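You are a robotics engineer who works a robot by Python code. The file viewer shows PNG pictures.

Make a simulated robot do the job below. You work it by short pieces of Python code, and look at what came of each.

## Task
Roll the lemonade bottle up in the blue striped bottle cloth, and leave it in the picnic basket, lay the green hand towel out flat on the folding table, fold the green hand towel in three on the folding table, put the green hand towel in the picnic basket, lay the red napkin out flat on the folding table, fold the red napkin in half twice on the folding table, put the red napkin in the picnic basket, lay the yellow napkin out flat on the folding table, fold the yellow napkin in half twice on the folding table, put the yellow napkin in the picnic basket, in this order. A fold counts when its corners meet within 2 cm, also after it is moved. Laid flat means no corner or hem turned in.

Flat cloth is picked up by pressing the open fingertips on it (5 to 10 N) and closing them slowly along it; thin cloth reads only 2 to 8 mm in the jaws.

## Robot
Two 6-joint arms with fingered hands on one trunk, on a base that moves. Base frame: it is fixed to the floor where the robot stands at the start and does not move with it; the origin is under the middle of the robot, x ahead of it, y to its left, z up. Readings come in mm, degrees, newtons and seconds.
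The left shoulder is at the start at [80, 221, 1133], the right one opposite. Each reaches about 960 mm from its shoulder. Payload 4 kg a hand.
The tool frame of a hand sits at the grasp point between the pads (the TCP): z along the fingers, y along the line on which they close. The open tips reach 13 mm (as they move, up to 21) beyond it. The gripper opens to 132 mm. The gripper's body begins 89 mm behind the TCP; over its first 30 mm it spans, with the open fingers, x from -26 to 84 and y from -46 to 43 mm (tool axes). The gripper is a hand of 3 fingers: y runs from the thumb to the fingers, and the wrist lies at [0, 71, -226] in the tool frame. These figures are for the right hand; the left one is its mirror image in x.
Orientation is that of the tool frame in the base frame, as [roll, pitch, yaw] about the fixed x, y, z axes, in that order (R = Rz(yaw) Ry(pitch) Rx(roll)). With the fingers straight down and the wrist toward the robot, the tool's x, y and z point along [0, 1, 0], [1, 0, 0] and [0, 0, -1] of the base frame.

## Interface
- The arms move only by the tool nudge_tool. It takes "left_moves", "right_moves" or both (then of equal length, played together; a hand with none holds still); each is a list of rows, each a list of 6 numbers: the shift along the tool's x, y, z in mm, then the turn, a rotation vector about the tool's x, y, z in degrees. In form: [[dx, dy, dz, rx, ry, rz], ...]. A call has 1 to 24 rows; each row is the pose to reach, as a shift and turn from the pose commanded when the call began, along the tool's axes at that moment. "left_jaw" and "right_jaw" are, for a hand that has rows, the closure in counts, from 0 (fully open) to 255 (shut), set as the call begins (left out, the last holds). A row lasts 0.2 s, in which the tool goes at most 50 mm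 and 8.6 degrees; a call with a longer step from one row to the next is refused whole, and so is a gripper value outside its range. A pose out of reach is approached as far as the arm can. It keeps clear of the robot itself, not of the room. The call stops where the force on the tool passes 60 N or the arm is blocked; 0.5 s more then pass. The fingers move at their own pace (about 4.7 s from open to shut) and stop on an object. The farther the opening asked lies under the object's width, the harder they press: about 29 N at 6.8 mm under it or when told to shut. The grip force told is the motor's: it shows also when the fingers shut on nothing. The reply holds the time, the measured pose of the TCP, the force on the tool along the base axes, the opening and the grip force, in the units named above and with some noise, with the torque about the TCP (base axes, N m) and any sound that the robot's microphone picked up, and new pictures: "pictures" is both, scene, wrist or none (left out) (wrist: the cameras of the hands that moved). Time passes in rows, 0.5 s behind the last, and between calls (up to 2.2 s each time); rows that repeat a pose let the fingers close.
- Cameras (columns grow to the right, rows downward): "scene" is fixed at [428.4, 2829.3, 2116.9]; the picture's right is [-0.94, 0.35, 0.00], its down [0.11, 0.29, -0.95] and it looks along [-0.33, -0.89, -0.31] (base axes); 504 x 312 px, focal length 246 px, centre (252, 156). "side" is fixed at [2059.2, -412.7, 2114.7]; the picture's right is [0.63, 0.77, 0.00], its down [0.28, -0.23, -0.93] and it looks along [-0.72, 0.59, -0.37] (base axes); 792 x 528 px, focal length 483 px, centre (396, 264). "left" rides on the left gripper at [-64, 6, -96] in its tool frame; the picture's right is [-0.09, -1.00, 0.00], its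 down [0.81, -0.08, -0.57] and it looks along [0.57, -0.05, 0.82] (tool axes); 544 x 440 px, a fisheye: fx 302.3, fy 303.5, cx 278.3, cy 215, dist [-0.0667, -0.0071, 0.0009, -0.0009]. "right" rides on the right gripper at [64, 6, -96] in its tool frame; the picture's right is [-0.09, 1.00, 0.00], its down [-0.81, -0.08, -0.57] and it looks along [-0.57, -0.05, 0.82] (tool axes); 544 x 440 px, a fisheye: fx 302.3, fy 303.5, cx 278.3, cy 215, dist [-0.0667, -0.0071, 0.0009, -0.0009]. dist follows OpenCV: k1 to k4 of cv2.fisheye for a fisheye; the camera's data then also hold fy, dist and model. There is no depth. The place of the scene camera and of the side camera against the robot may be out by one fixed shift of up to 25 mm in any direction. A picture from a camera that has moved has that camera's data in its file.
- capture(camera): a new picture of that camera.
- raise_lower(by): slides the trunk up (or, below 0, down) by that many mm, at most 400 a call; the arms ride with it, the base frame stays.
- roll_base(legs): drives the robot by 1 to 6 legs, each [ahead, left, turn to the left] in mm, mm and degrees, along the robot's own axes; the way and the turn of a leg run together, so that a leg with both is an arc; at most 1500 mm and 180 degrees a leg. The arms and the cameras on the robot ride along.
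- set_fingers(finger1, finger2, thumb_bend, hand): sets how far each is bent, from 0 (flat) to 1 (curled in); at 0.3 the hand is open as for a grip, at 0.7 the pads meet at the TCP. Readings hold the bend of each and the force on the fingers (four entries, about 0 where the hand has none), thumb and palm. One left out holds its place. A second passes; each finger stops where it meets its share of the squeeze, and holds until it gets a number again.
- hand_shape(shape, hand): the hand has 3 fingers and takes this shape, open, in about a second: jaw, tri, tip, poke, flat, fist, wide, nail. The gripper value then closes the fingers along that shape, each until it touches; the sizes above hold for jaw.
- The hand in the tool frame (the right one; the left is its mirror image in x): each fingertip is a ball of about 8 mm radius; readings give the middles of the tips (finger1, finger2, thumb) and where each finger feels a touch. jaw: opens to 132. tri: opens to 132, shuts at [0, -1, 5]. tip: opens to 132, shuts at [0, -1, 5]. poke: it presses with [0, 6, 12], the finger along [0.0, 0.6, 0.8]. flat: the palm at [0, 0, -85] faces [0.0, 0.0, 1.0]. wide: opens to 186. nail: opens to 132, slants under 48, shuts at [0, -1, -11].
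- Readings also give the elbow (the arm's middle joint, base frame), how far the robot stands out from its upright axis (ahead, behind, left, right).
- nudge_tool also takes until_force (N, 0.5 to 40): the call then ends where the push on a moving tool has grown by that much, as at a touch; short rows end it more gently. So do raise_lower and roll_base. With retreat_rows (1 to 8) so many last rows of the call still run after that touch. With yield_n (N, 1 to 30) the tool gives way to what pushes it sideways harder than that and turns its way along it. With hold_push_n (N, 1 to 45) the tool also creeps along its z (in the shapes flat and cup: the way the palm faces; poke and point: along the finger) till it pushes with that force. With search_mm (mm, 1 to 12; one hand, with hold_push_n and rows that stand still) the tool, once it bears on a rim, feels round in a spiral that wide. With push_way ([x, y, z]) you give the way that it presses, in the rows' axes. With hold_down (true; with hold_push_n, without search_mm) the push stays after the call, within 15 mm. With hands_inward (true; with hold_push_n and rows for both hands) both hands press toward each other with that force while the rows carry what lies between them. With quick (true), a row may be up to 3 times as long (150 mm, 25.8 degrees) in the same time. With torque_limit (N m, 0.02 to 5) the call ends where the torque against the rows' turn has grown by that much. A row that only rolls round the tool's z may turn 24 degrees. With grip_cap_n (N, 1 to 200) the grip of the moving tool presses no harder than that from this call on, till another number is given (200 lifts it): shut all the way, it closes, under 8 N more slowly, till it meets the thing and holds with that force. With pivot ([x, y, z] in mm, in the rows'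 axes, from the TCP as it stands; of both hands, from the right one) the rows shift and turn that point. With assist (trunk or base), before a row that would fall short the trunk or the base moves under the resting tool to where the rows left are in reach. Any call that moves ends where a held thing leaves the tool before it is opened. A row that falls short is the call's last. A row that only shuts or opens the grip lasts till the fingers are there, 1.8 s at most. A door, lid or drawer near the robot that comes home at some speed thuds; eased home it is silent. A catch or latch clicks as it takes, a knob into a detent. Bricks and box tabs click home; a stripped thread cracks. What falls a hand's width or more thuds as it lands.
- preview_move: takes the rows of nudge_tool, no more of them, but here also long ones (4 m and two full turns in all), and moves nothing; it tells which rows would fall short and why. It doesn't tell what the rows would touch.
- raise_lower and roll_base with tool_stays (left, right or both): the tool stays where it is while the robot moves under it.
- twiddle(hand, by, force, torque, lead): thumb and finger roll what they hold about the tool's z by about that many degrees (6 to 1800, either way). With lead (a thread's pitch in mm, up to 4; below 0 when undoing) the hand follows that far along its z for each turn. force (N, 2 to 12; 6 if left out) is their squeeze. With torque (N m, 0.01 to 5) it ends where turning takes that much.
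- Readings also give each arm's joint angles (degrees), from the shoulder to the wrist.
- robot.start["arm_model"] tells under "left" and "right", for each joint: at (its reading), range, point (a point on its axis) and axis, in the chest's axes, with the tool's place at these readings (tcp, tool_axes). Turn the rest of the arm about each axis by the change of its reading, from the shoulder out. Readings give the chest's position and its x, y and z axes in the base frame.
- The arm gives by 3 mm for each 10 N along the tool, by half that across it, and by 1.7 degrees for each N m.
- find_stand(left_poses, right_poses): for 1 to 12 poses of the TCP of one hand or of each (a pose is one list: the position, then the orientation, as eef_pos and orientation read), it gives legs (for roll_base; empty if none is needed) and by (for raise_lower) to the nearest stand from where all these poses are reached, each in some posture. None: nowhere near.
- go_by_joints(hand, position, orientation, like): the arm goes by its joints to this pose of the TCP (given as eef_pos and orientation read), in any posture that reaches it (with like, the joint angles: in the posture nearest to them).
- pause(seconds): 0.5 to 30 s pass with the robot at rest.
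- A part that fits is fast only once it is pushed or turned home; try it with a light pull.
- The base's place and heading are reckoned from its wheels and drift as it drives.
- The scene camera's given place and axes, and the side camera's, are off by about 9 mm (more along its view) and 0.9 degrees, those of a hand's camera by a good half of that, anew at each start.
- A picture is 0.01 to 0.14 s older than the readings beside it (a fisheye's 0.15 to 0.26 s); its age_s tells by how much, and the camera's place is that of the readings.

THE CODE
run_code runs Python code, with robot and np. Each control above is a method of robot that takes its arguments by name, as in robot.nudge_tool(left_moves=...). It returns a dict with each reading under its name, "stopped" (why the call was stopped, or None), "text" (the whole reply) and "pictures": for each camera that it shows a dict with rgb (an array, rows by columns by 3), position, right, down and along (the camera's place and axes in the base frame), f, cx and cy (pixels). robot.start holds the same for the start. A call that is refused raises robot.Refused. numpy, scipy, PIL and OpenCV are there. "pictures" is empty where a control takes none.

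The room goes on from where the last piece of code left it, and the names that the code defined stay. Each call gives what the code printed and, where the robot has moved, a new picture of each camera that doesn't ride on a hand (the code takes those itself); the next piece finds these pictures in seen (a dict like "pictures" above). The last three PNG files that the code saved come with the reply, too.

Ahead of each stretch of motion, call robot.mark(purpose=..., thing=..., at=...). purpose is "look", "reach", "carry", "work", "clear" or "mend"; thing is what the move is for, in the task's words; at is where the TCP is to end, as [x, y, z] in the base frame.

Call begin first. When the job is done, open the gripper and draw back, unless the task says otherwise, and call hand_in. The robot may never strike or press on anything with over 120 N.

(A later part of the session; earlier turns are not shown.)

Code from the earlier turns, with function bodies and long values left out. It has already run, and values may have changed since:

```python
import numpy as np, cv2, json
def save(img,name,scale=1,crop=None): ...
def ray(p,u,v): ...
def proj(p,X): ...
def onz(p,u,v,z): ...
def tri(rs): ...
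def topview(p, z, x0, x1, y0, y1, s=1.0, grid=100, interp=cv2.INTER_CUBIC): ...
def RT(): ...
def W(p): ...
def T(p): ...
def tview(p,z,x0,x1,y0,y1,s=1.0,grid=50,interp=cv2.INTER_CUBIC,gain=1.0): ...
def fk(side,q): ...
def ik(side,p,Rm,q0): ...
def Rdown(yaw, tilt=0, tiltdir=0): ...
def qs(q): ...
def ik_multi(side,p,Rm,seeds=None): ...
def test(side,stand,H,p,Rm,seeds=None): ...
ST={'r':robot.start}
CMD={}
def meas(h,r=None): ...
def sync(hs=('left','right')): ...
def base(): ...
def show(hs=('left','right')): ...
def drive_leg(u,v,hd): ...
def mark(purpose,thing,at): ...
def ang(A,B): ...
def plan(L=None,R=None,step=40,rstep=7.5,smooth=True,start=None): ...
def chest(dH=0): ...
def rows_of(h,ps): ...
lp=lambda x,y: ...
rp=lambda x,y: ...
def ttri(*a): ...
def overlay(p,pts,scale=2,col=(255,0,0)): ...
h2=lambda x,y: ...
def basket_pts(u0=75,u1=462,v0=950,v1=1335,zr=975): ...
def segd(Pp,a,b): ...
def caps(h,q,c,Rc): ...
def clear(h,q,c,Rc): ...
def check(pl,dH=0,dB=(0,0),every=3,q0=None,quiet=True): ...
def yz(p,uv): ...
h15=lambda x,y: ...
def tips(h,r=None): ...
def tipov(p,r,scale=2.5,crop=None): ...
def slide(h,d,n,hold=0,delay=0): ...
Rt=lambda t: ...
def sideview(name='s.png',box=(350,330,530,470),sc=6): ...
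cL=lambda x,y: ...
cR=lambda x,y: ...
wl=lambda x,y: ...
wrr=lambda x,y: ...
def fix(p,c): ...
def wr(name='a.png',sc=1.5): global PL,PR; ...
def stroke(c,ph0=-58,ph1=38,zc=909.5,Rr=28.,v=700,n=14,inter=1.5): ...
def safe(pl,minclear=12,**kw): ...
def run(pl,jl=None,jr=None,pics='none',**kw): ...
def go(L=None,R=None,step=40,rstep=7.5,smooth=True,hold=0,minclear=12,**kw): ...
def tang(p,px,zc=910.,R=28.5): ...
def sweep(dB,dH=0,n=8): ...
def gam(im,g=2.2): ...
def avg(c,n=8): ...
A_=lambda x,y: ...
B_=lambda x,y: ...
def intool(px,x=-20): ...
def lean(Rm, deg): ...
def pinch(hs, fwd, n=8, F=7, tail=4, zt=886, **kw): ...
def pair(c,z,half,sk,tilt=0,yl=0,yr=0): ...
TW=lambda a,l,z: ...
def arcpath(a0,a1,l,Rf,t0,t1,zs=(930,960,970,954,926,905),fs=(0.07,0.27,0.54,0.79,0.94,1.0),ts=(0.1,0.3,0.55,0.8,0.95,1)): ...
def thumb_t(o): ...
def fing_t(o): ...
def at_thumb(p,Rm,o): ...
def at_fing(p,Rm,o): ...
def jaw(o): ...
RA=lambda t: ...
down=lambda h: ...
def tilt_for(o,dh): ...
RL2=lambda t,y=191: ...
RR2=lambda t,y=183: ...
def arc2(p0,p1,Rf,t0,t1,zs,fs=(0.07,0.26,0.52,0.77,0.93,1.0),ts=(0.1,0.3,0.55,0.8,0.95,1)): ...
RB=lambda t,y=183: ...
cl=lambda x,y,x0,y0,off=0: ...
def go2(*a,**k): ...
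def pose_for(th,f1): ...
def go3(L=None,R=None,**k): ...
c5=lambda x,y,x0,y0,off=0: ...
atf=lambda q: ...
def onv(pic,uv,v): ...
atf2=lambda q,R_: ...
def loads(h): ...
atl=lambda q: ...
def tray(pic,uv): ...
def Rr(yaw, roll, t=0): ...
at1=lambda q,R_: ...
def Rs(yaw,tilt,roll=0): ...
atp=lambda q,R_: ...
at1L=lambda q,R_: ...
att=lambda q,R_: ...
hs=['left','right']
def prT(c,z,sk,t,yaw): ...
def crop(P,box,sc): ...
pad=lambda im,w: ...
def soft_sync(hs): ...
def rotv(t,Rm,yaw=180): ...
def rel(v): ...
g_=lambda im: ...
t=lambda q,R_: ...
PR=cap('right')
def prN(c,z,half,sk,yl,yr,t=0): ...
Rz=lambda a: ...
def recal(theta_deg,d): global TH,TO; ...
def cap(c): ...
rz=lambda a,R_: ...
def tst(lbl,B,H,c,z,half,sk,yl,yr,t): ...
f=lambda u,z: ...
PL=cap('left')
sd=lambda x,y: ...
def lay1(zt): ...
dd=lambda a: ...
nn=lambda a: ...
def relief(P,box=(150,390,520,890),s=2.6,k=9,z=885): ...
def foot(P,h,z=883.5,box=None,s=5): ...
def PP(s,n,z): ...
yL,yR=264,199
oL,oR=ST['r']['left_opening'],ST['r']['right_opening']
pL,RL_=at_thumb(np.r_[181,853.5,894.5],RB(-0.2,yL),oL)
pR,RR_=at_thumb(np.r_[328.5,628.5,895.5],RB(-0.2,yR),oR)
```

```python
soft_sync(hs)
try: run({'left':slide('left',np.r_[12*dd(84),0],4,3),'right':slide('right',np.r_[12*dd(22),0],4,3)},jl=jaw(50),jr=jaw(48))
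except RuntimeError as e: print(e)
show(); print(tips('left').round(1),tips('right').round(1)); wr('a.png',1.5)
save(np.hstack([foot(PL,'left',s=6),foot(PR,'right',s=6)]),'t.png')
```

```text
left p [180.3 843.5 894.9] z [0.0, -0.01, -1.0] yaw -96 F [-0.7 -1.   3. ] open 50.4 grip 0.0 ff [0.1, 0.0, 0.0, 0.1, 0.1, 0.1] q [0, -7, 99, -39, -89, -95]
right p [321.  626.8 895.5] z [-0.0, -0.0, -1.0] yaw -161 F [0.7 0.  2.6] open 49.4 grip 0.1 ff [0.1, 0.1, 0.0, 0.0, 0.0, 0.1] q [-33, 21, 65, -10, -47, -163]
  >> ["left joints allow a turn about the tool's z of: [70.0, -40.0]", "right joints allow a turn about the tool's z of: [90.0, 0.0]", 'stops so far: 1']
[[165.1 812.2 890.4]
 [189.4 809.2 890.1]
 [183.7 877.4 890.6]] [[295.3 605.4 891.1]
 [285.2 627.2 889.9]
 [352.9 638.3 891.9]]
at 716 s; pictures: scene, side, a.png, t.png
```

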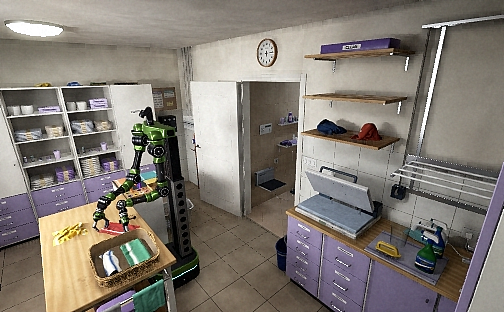

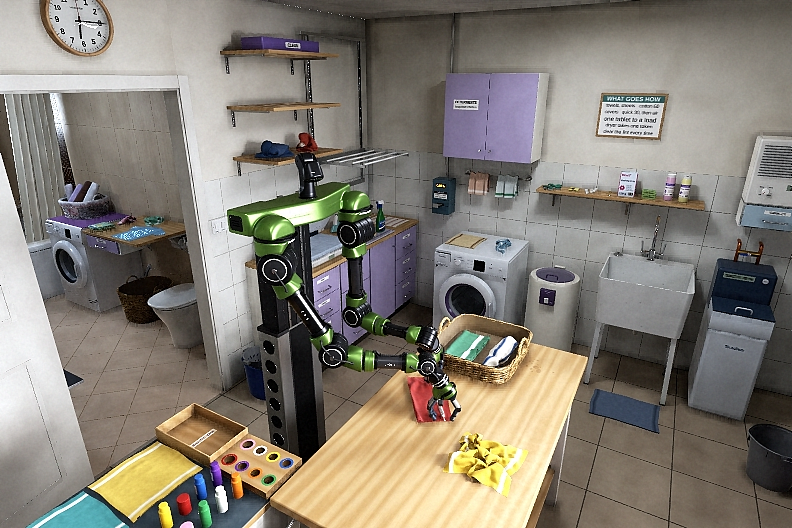

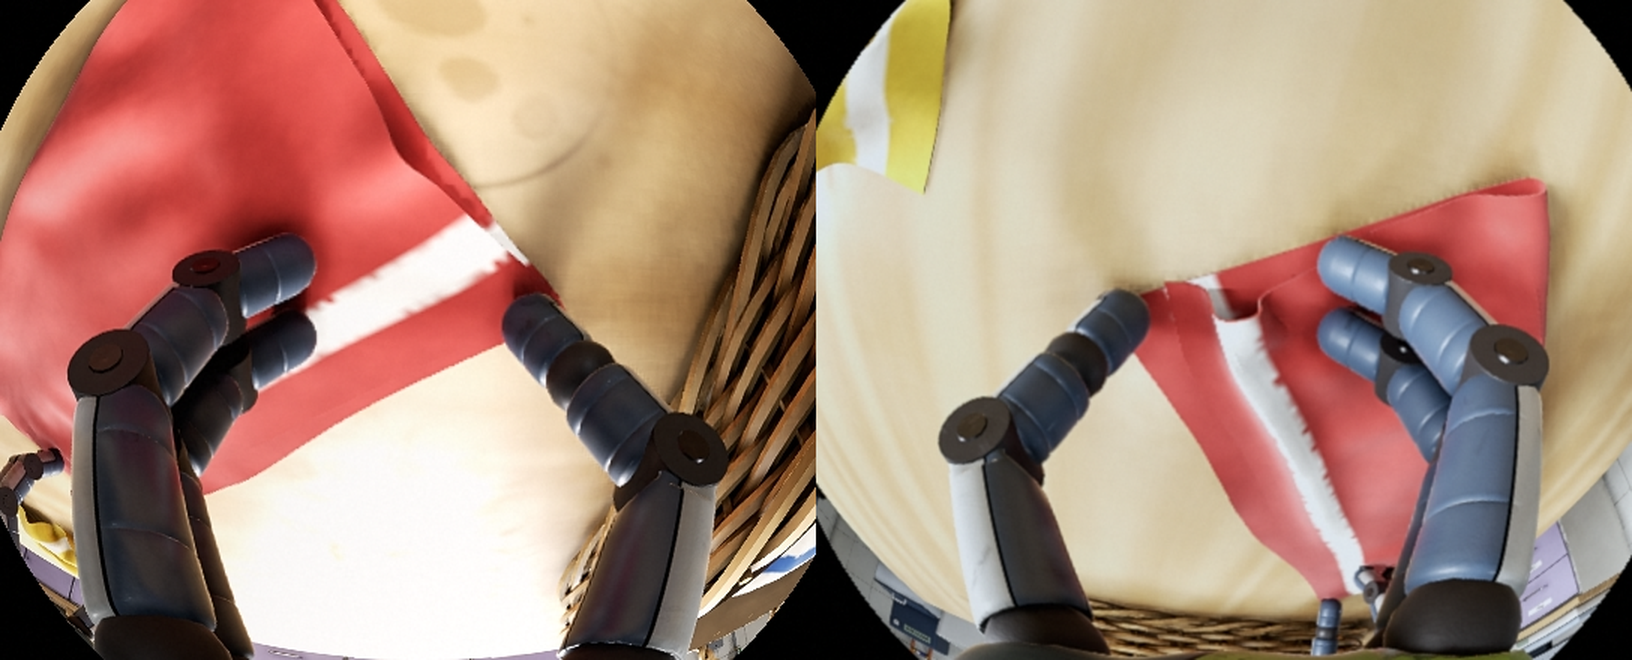

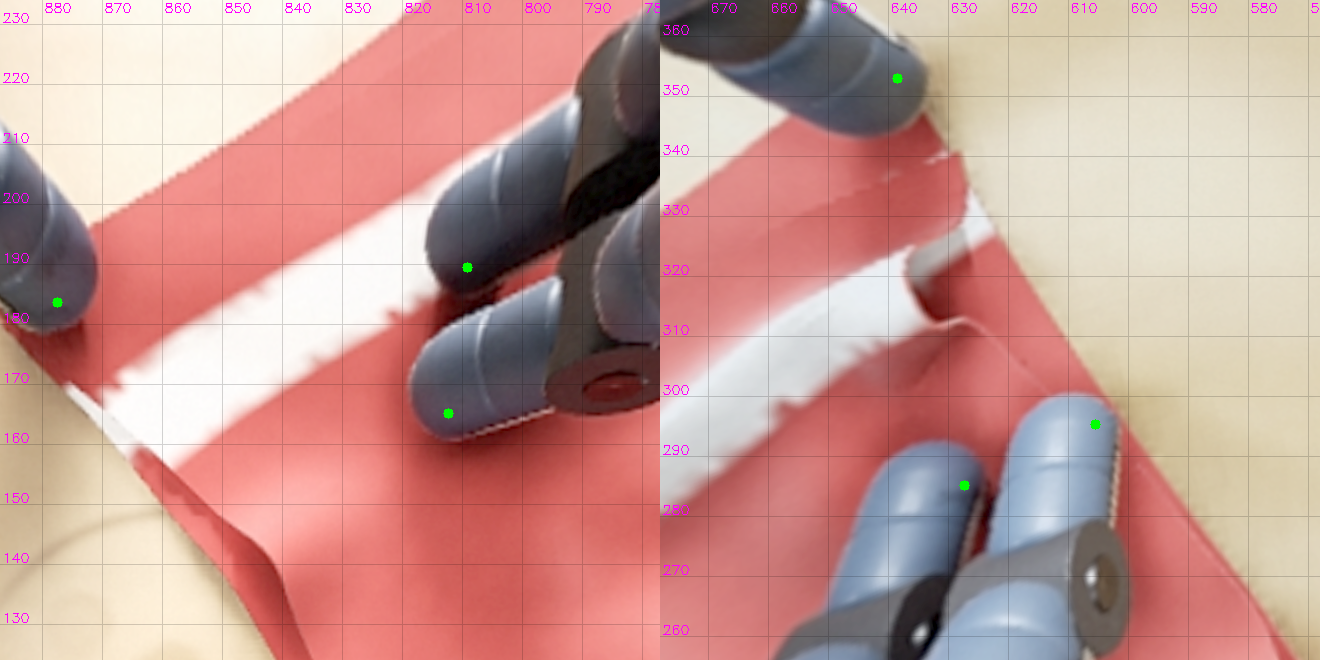

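```python
pR0,RR0=CMD['right']
pR,RR_=at_thumb(np.r_[328.5,636,894.5],RB(-1.3,200),26)
mark('mend','red napkin',pR)
go(None,[(pR0+[0,0,8],RR0),(pR+[2,1,7],RR_)],step=[5,3],rstep=3,minclear=-14,hold=1,jr=jaw(26))
run(plan(None,[(pR,RR_),((*pR[:2],890),RR_)],step=[3,1.5]),until_force=3); soft_sync(['right'])
run({'right':[CMD['right']]*3},hold_push_n=3.5); show(['right']); print(tips('right').round(1))
P0=cap('right'); im0=foot(P0,'right',s=6)
soft_sync(['right'])
try: run({'right':slide('right',np.r_[11*dd(22),0],4,3)},jr=jaw(48))
except RuntimeError as e: print(e)
show(['right']); print(tips('right').round(1)); wr('a.png',1.5)
save(np.hstack([im0,foot(PR,'right',s=6)]),'t.png')
```

```text
right rows 7 worst 0.0@0 maxjump 1 end [-34, 20, 68, -9, -50, -165] clear 86 hand/table
  arm-arm 65 fore/fore
right p [308.2 628.5 896.4] z [-0.02, -0.01, -1.0] yaw -160 F [-0.3 -0.3  4.3] open 25.8 grip 0.0 ff [0.0, 0.1, 0.1, 0.1, 0.0, 0.1] q [-34, 20, 67, -9, -49, -165]
  >> ["right joints allow a turn about the tool's z of: [100.0, 0.0]", 'stops so far: 1']
[[292.  610.  891.6]
 [285.9 633.1 891.5]
 [330.1 636.3 891.9]]
right p [319.  633.  896.4] z [-0.02, -0.01, -1.0] yaw -160 F [0.5 0.4 3.8] open 47.8 grip 0.0 ff [0.0, 0.0, 0.1, 0.0, 0.0, 0.1] q [-33, 22, 64, -9, -48, -166]
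  >> ["right joints allow a turn about the tool's z of: [90.0, 0.0]", 'stops so far: 1']
[[293.2 611.  892.6]
 [284.7 633.3 892.3]
 [350.  644.7 891.8]]
at 723 s; pictures: scene, side, a.png, t.png
```

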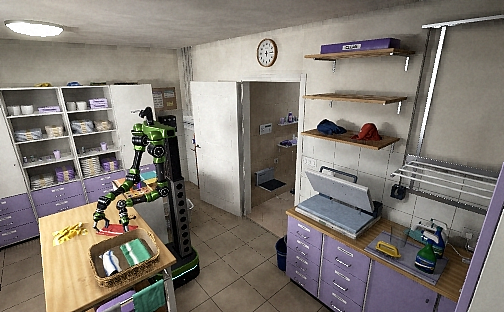

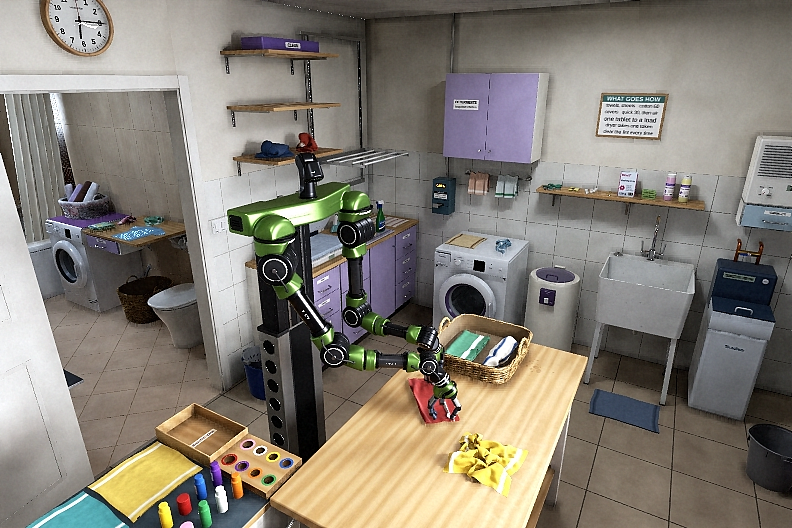

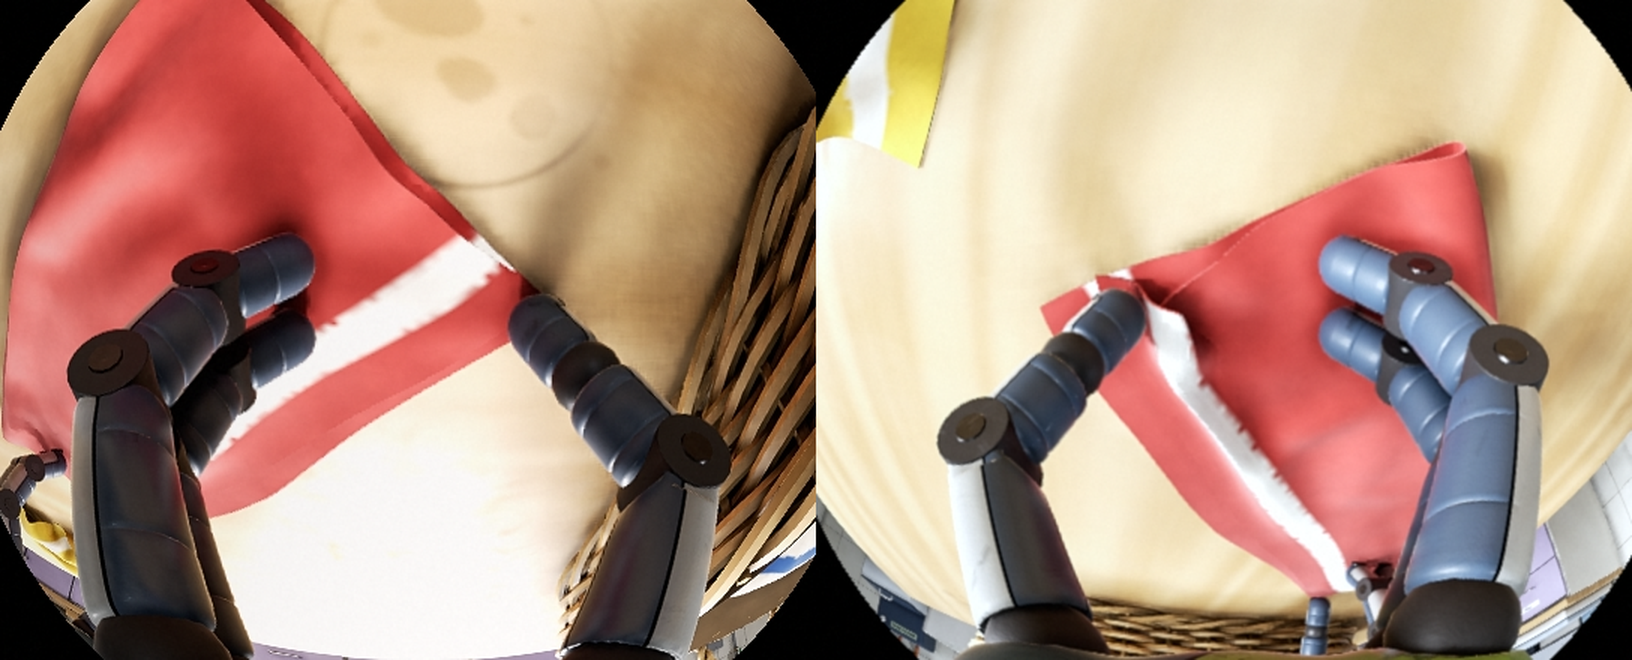

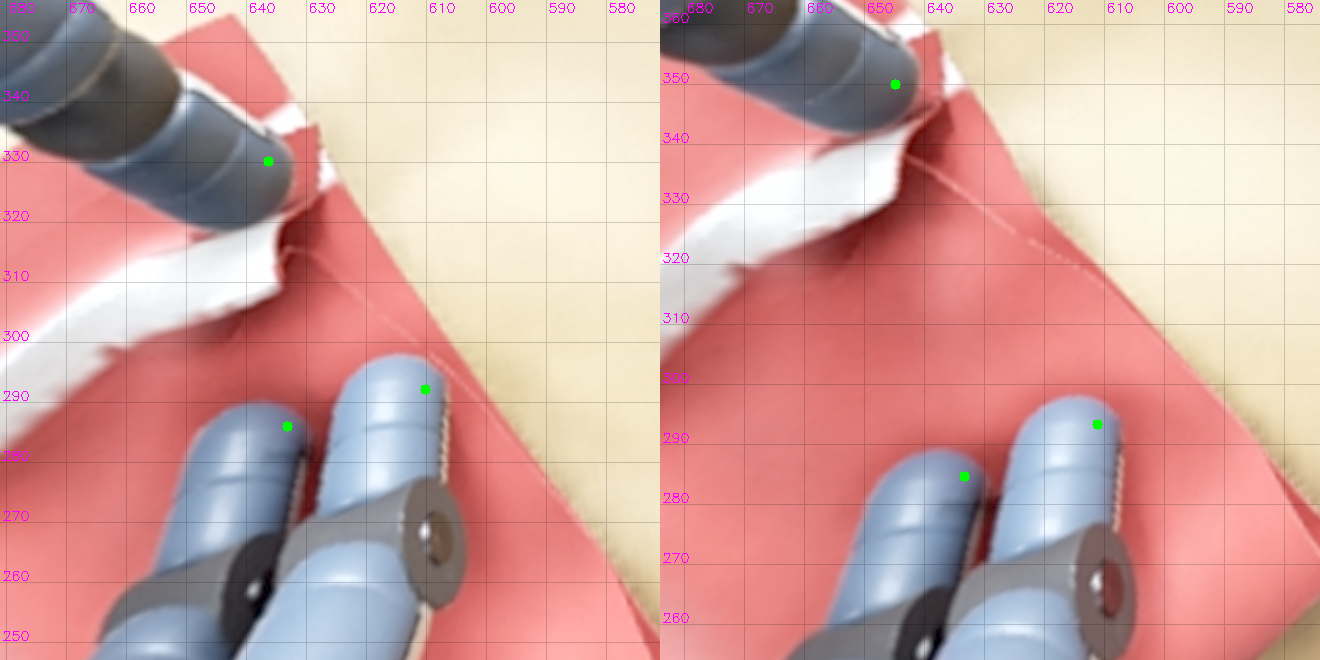

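```python
print([k for k in ST['r'].keys() if k.startswith('right')])
def split(h,z0=None):
    r=ST['r']; p,Rm=meas(h); F=np.array(r[h+'_contact_force'])@RT(); k=[k for k in r if k.startswith(h) and 'torque' in k][0]
    M=np.array(r[k])@RT(); Ft=Rm.T@F; Mt=Rm.T@M; o=r[h+'_opening']; a=o/2+8
    N=-Ft[2]; D=-(Mt[0]*1000+12.5*Ft[1])/a   # fingers minus thumb
    return dict(N=round(N,1),Nf=round((N+D)/2,1),Nt=round((N-D)/2,1),Mt=Mt.round(3),Ft=Ft.round(1))
for h in hs: print(h,split(h))
print(ST['r']['text'])
```

```text
['right_eef_pos', 'right_orientation', 'right_contact_force', 'right_mean force', 'right_moment', 'right_opening', 'right_gripper_force', 'right_shape', 'right_bend', 'right_finger forces', 'right_fingertips', 'right_joint angles', 'right_elbow', "right joints allow a turn about the tool's z of"]
Traceback (most recent call last):
  File "code285", line 7, in <module>
    for h in hs: print(h,split(h))
                         ~~~~~^^^
  File "code285", line 3, in split
    r=ST['r']; p,Rm=meas(h); F=np.array(r[h+'_contact_force'])@RT(); k=[k for k in r if k.startswith(h) and 'torque' in k][0]
                                                                       ~~~~~~~~~~~~~~~~~~~~~~~~~~~~~~~~~~~~~~~~~~~~~~~~~~~^^^
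IndexError: list index out of range
at 723 s; pictures: none, as the robot has not moved
```

```python
def split(h):
    r=ST['r']; p,Rm=meas(h); F=np.array(r.get(h+'_mean force') or r[h+'_contact_force'])@RT()
    M=np.array(r[h+'_moment'])@RT(); Ft=Rm.T@F; Mt=Rm.T@M; o=r[h+'_opening']; a=o/2+8
    N=-Ft[2]; D=-(Mt[0]*1000+12.5*Ft[1])/a   # fingers minus thumb
    return dict(N=round(float(N),1),Nf=round(float(N+D)/2,1),Nt=round(float(N-D)/2,1),Mt=Mt.round(3).tolist(),Ft=Ft.round(1).tolist())
for i in range(3):
    ST['r']=robot.pause(seconds=0.5)
    for h in hs: print(h,split(h))
print(ST['r']['text'])
```

```text
left {'N': 0.3, 'Nf': -1.8, 'Nt': 2.2, 'Mt': [0.128, 0.06, -0.019], 'Ft': [-0.1, 0.5, -0.3]}
right {'N': 3.9, 'Nf': -2.1, 'Nt': 6.0, 'Mt': [0.263, 0.057, -0.009], 'Ft': [-0.4, -0.4, -3.9]}
left {'N': 0.3, 'Nf': -1.1, 'Nt': 1.4, 'Mt': [0.078, 0.087, -0.009], 'Ft': [-0.1, 0.4, -0.3]}
right {'N': 3.8, 'Nf': -1.1, 'Nt': 4.8, 'Mt': [0.192, 0.045, -0.009], 'Ft': [-0.3, -0.4, -3.8]}
left {'N': 0.4, 'Nf': -1.8, 'Nt': 2.2, 'Mt': [0.128, 0.061, -0.029], 'Ft': [-0.1, 0.4, -0.4]}
right {'N': 2.9, 'Nf': -2.9, 'Nt': 5.8, 'Mt': [0.277, 0.043, -0.009], 'Ft': [-0.4, 0.3, -2.9]}
clock: 724.7
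left_eef_pos: [784.1, 868.4, 895.5]
left_orientation: [179.5, -0.1, 17.1]
left_contact_force: [0.1, -0.5, 0.1]
left_mean force: [-0.02, -0.37, 0.38]
left_moment: [0.14, -0.02, 0.03]
left_opening: 50.8
left_gripper_force: 0.0
left_shape: jaw
left_bend: [0.55, 0.55, 0.55]
left_finger forces: [0.0, 0.0, 0.0, 0.0, 0.0, 0.1]
left_fingertips: [[-11.7, 32.7, 4.7], [12.7, 33.1, 5.1], [-0.5, -33.9, 3.4]]
left_joint angles: [0.6, -6.7, 0.0, 99.6, -39.4, -89.1, -95.2]
left_elbow: [483.0, 674.0, 1144.0]
right_eef_pos: [994.8, 729.1, 895.9]
right_orientation: [178.6, 0.1, -46.4]
right_contact_force: [-0.6, -0.2, 3.0]
right_mean force: [-0.46, 0.11, 2.91]
right_moment: [0.16, -0.23, 0.01]
right_opening: 48.6
right_gripper_force: 0.2
right_shape: jaw
right_bend: [0.56, 0.56, 0.55]
right_finger forces: [0.1, 0.0, 0.0, 0.1, 0.0, 0.0]
right_fingertips: [[11.7, 31.7, 4.4], [-12.2, 32.0, 4.8], [0.0, -32.7, 4.1]]
right_joint angles: [-33.4, 22.0, 0.0, 63.9, -8.9, -47.9, -165.5]
right_elbow: [749.0, 407.0, 1187.0]
trunk travel left (down, up): [-773.0, 67.0]
robot x, y, heading: [492.5, 439.6, 21.0]
stands out: [640.0, 290.0, 370.0, 320.0]
chest position: [495.4, 443.8, 1520.3]
chest axes: [[0.9334, 0.3588, -0.0018], [-0.3588, 0.9334, -0.0007], [0.0014, 0.0013, 1.0]]
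stops so far: 1
at 725 s; pictures: scene, side
```

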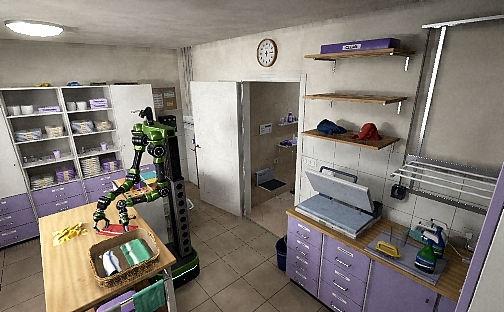

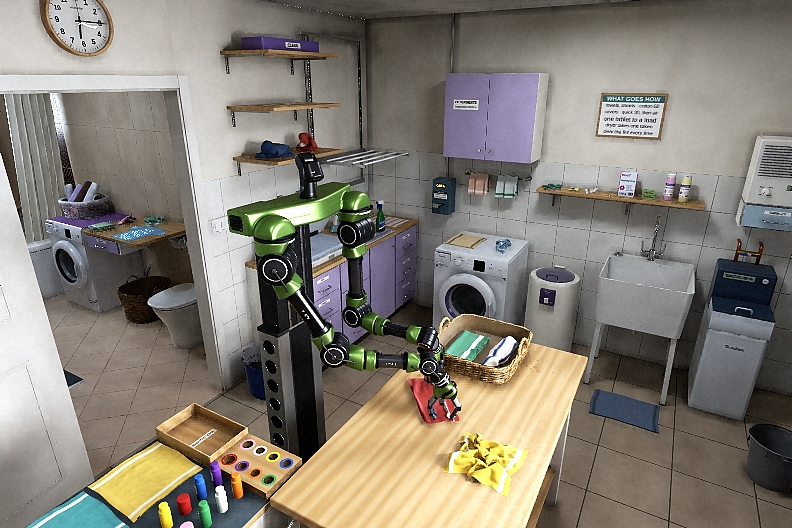

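```python
soft_sync(['right']); p,Rm=CMD['right']; o=ST['r']['right_opening']
th=p+Rm@thumb_t(o); p2,R2=at_thumb(th,RB(-0.1,200),o)
run({'right':[(p2,R2)]*5},hold_push_n=6.5); show(['right']); print(tips('right').round(1),split('right'))
soft_sync(['right']); CMD['right']=(CMD['right'][0],CMD['right'][1])
try: run({'right':slide('right',np.r_[6*dd(22),0],2,3)},jr=jaw(60))
except RuntimeError as e: print(e)
show(['right']); print(tips('right').round(1),split('right')); wr('a.png',1.5)
save(foot(PR,'right',s=6,box=(280,400,590,700)),'t.png')
```

```text
right p [318.3 633.2 895.8] z [-0.0, -0.0, -1.0] yaw -160 F [-0.7 -1.1  7.8] open 46.7 grip 0.1 ff [0.0, 0.1, 0.0, 0.1, 0.1, 0.0] q [-34, 21, 65, -10, -47, -164]
  >> ["right joints allow a turn about the tool's z of: [90.0, 0.0]", 'stops so far: 1']
[[292.5 611.4 891.5]
 [284.1 633.8 891. ]
 [349.1 644.3 891.6]] {'N': 6.2, 'Nf': 0.2, 'Nt': 6.0, 'Mt': [0.172, 0.065, -0.04], 'Ft': [0.5, 1.0, -6.2]}
right p [323.  634.9 894.3] z [-0.01, -0.0, -1.0] yaw -160 F [-2.1 -0.8  6. ] open 34.9 grip 2.1 ff [0.0, 0.0, 0.0, 0.1, 0.1, 0.1] q [-34, 22, 63, -10, -47, -164]
  >> ["right joints allow a turn about the tool's z of: [80.0, 0.0]", 'stops so far: 1']
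[[304.2 615.5 890.2]
 [296.1 637.9 890.6]
 [343.3 642.1 891.1]] {'N': 5.9, 'Nf': 0.8, 'Nt': 5.1, 'Mt': [0.086, 0.026, -0.02], 'Ft': [-0.2, 1.8, -5.9]}
at 728 s; pictures: scene, side, a.png, t.png
```

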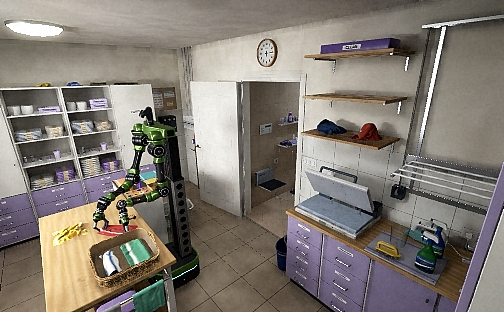

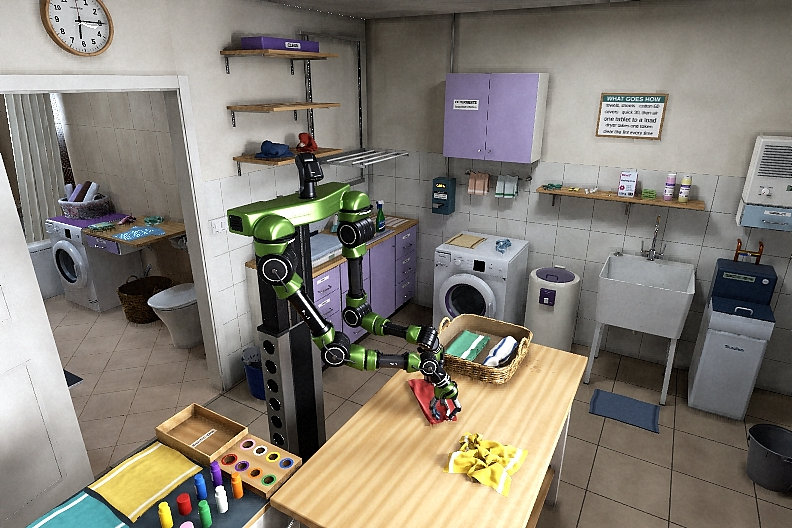

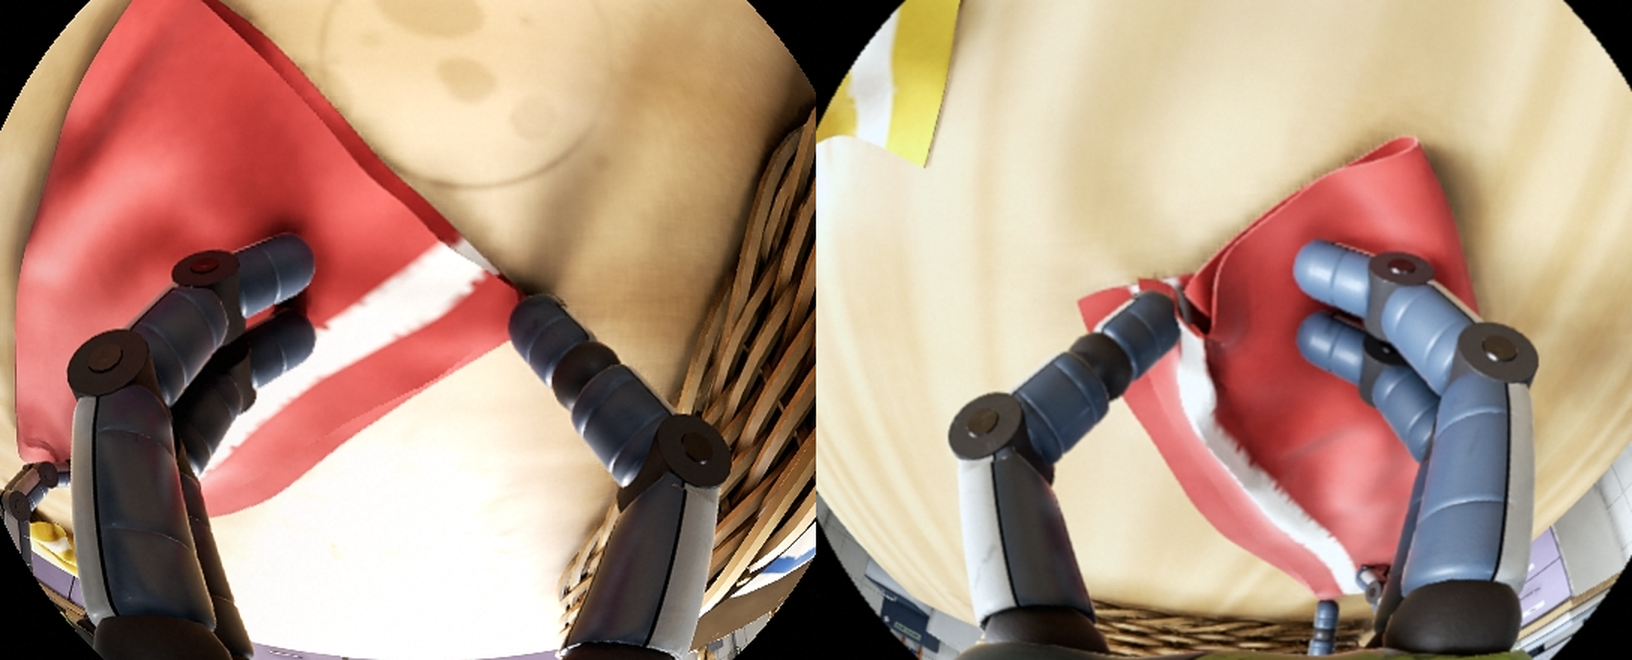

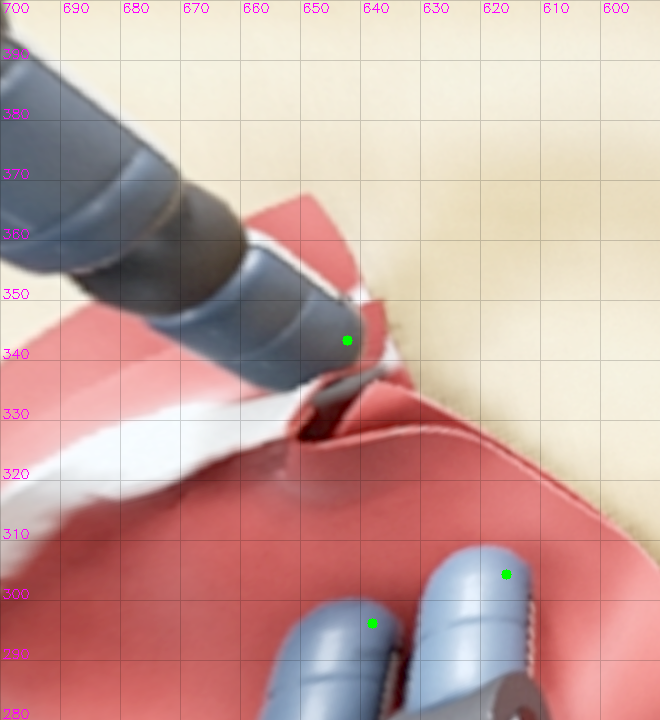

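```python
p,Rm=meas('right')
R2=RB(0.3,200); CMD['right']=(p-[0,0,1.5],Rm)
rows=[(p+np.r_[k*1.5*dd(22),-0.35],R2) for k in (0,1,2,3,4)]; rows+=[rows[-1]]*3
try: run({'right':rows},jr=jaw(66))
except RuntimeError as e: print(e)
show(['right']); print(tips('right').round(1),split('right')); wr('a.png',1.5)
save(foot(PR,'right',s=6,box=(280,400,590,700)),'t.png')
```

```text
right p [328.  637.  895.3] z [0.01, 0.0, -1.0] yaw -160 F [-1.5 -1.   6.2] open 39.4 grip 1.7 ff [0.1, 0.0, 0.0, 0.1, 0.0, 0.1] q [-33, 23, 62, -10, -45, -164]
  >> ["right joints allow a turn about the tool's z of: [80.0, 0.0]", 'stops so far: 1']
[[305.6 616.6 890.9]
 [297.4 638.2 889.9]
 [352.  645.5 892.3]] {'N': 4.4, 'Nf': 3.8, 'Nt': 0.6, 'Mt': [-0.107, -0.018, -0.03], 'Ft': [0.2, 1.3, -4.4]}
at 730 s; pictures: scene, side, a.png, t.png
```

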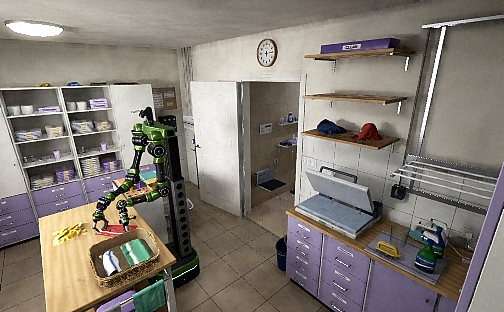

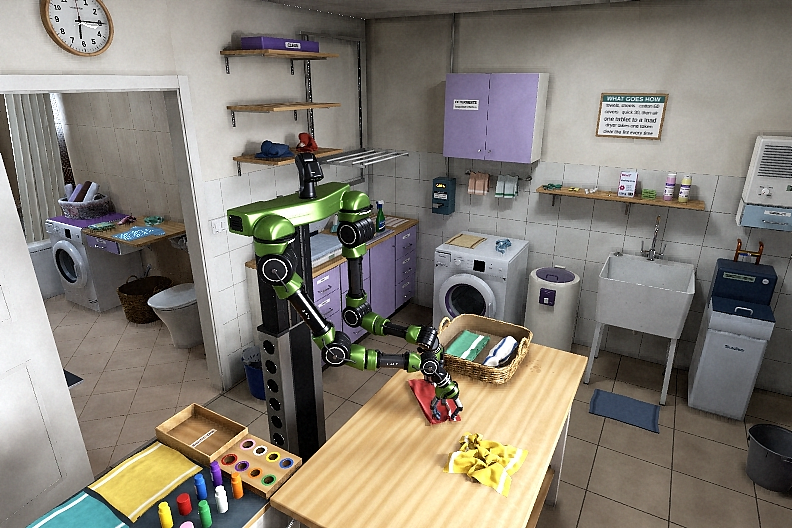

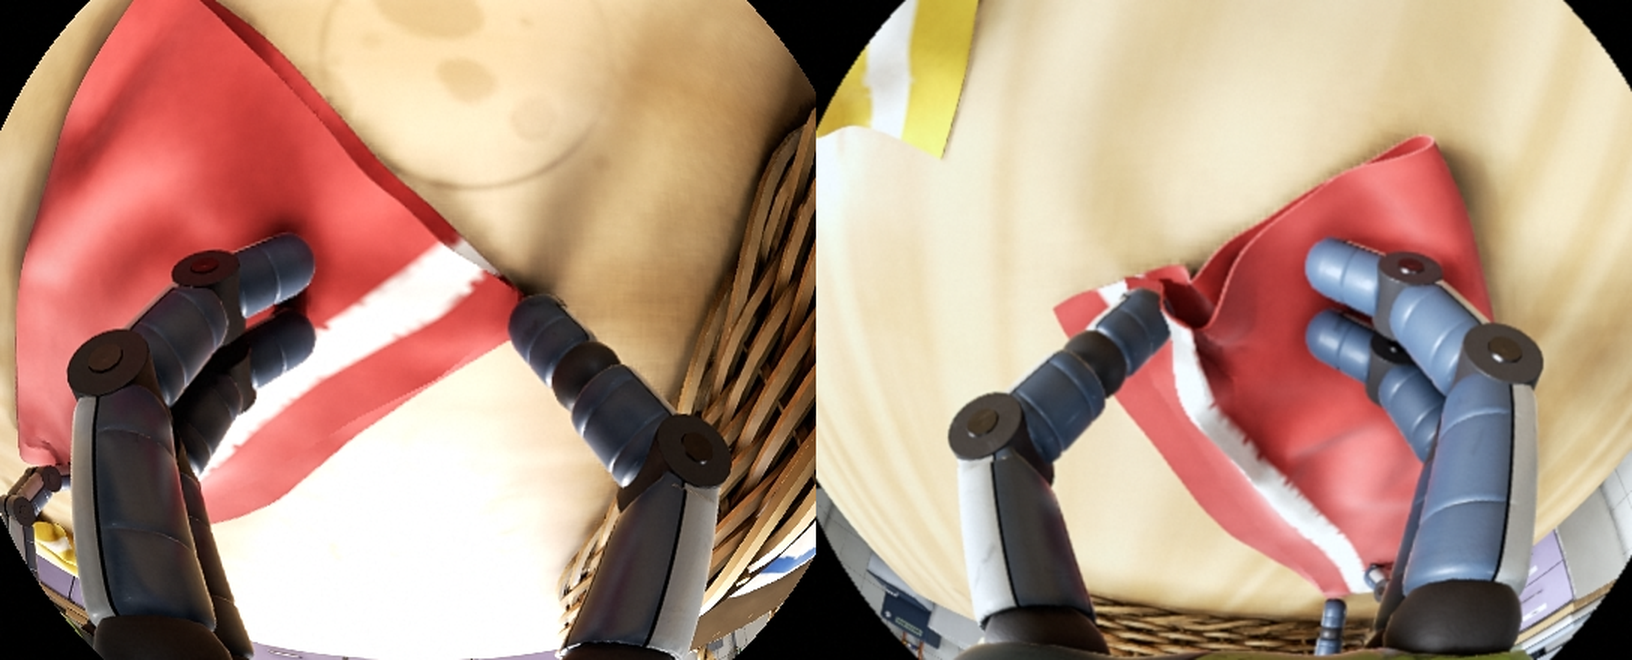

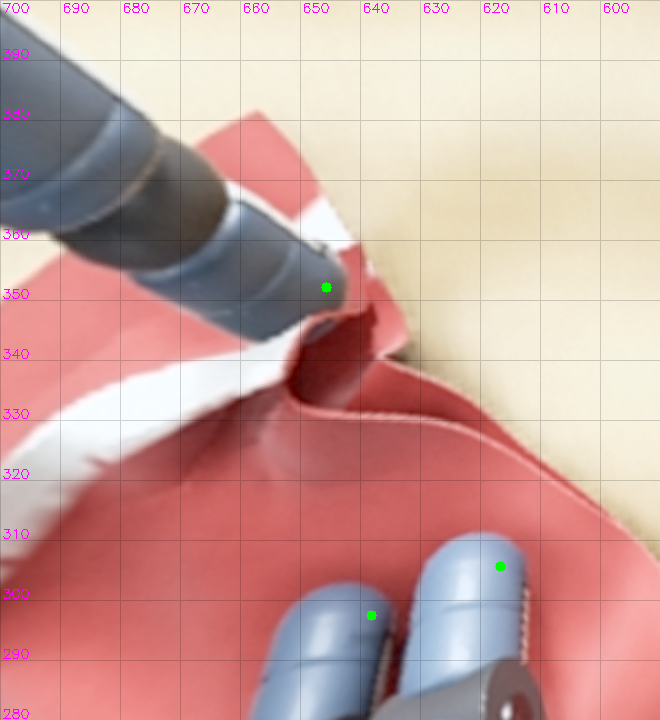

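```python
p,Rm=CMD['right']; R2=RB(0.0,200)
rows=[(p+np.r_[k*2.0*dd(27),0.1],R2) for k in (1,2,3,4,5,6)]; rows+=[rows[-1]]*2
try: run({'right':rows})
except RuntimeError as e: print(e)
show(['right']); print(tips('right').round(1),split('right')); wr('a.png',1.5)
save(foot(PR,'right',s=6,box=(280,400,590,700)),'t.png')
```

```text
right p [339.1 642.9 895.3] z [0.0, 0.0, -1.0] yaw -160 F [-1.3 -1.6  4.1] open 39.4 grip 0.5 ff [0.0, 0.1, 0.1, 0.0, 0.0, 0.0] q [-33, 26, 58, -10, -44, -164]
  >> ["right joints allow a turn about the tool's z of: [70.0, 0.0]", 'stops so far: 1']
[[316.7 622.4 891.1]
 [308.5 644.  890.1]
 [364.4 652.2 890.5]] {'N': 3.9, 'Nf': 1.7, 'Nt': 2.2, 'Mt': [-0.009, -0.078, -0.05], 'Ft': [0.8, 1.8, -3.9]}
at 732 s; pictures: scene, side, a.png, t.png
```

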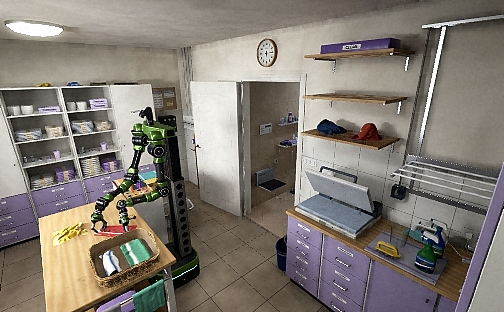

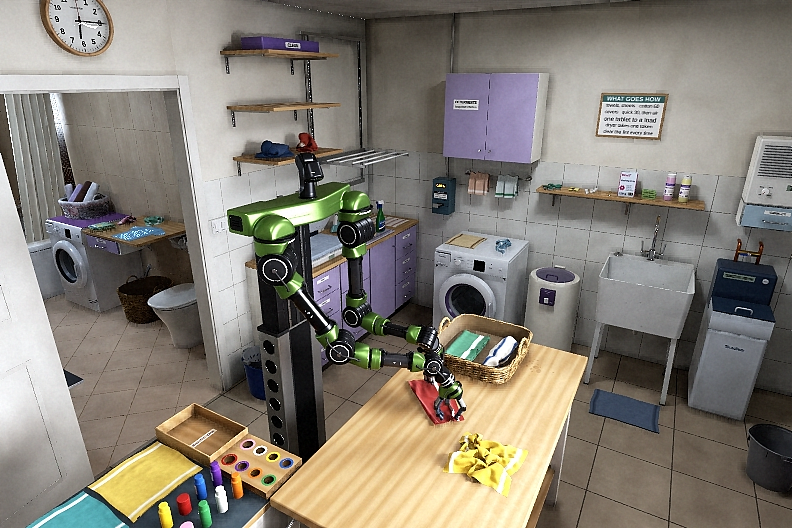

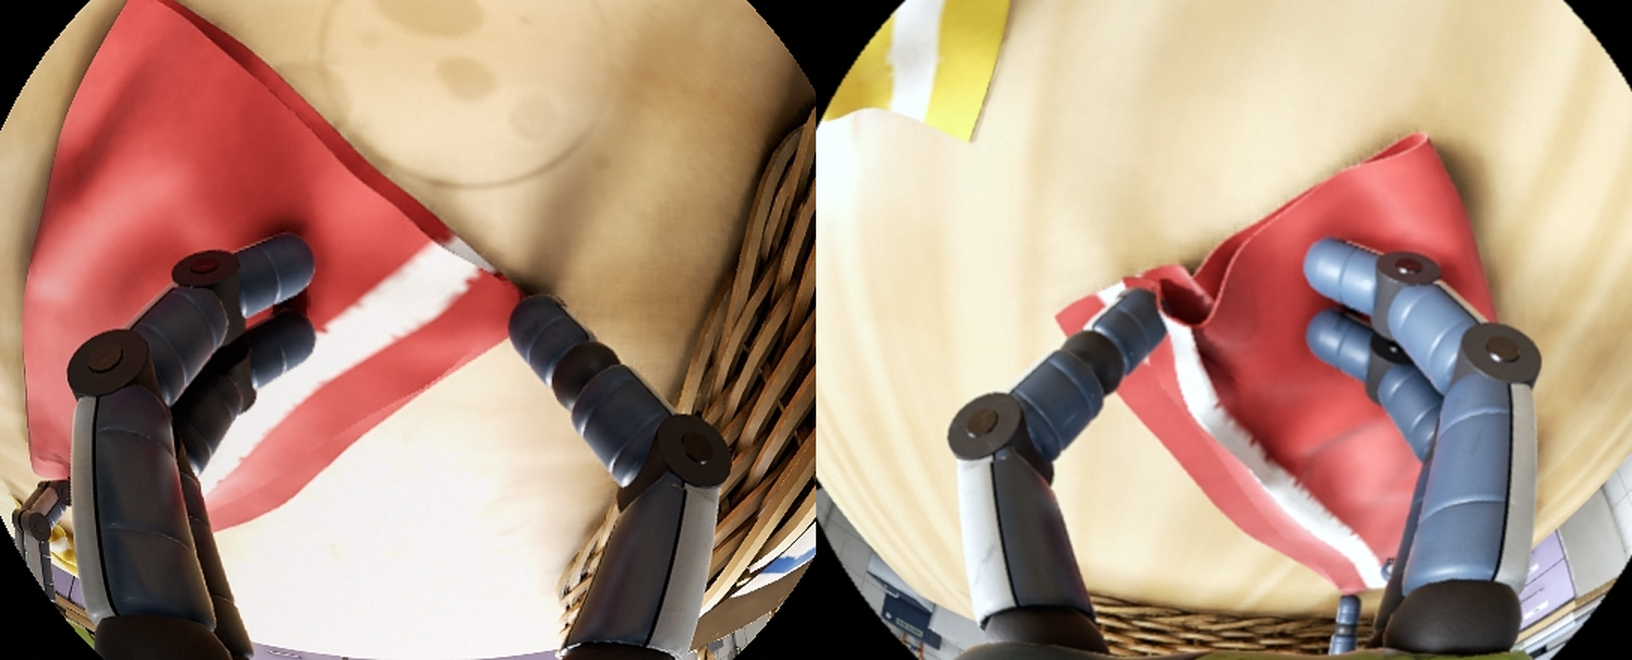

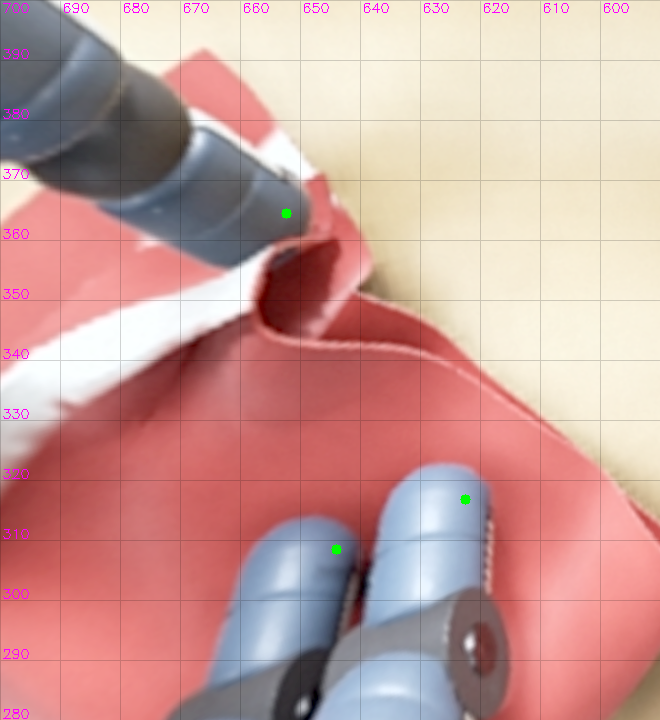

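```python
p,Rm=CMD['right']
rows=[(p+np.r_[k*2.6*dd(22),0.25],Rm) for k in (1,2,3,4,5,6)]; rows+=[rows[-1]]*3
try: run({'right':rows},jr=jaw(73))
except RuntimeError as e: print(e)
show(['right']); print(tips('right').round(1),split('right')); wr('a.png',1.5)
save(foot(PR,'right',s=6,box=(300,420,590,700)),'t.png')
```

```text
right p [353.4 648.6 895.2] z [0.0, 0.0, -1.0] yaw -160 F [-1.5 -0.9  4.6] open 43.0 grip 1.0 ff [0.1, 0.0, 0.0, 0.1, 0.1, 0.1] q [-33, 29, 52, -10, -42, -164]
  >> ["right joints allow a turn about the tool's z of: [60.0, 0.0]", 'stops so far: 1']
[[328.5 627.6 890.1]
 [321.8 649.  889.6]
 [377.7 657.6 892.4]] {'N': 4.0, 'Nf': 3.2, 'Nt': 0.8, 'Mt': [-0.093, -0.019, -0.02], 'Ft': [0.1, 1.8, -4.0]}
at 734 s; pictures: scene, side, a.png, t.png
```

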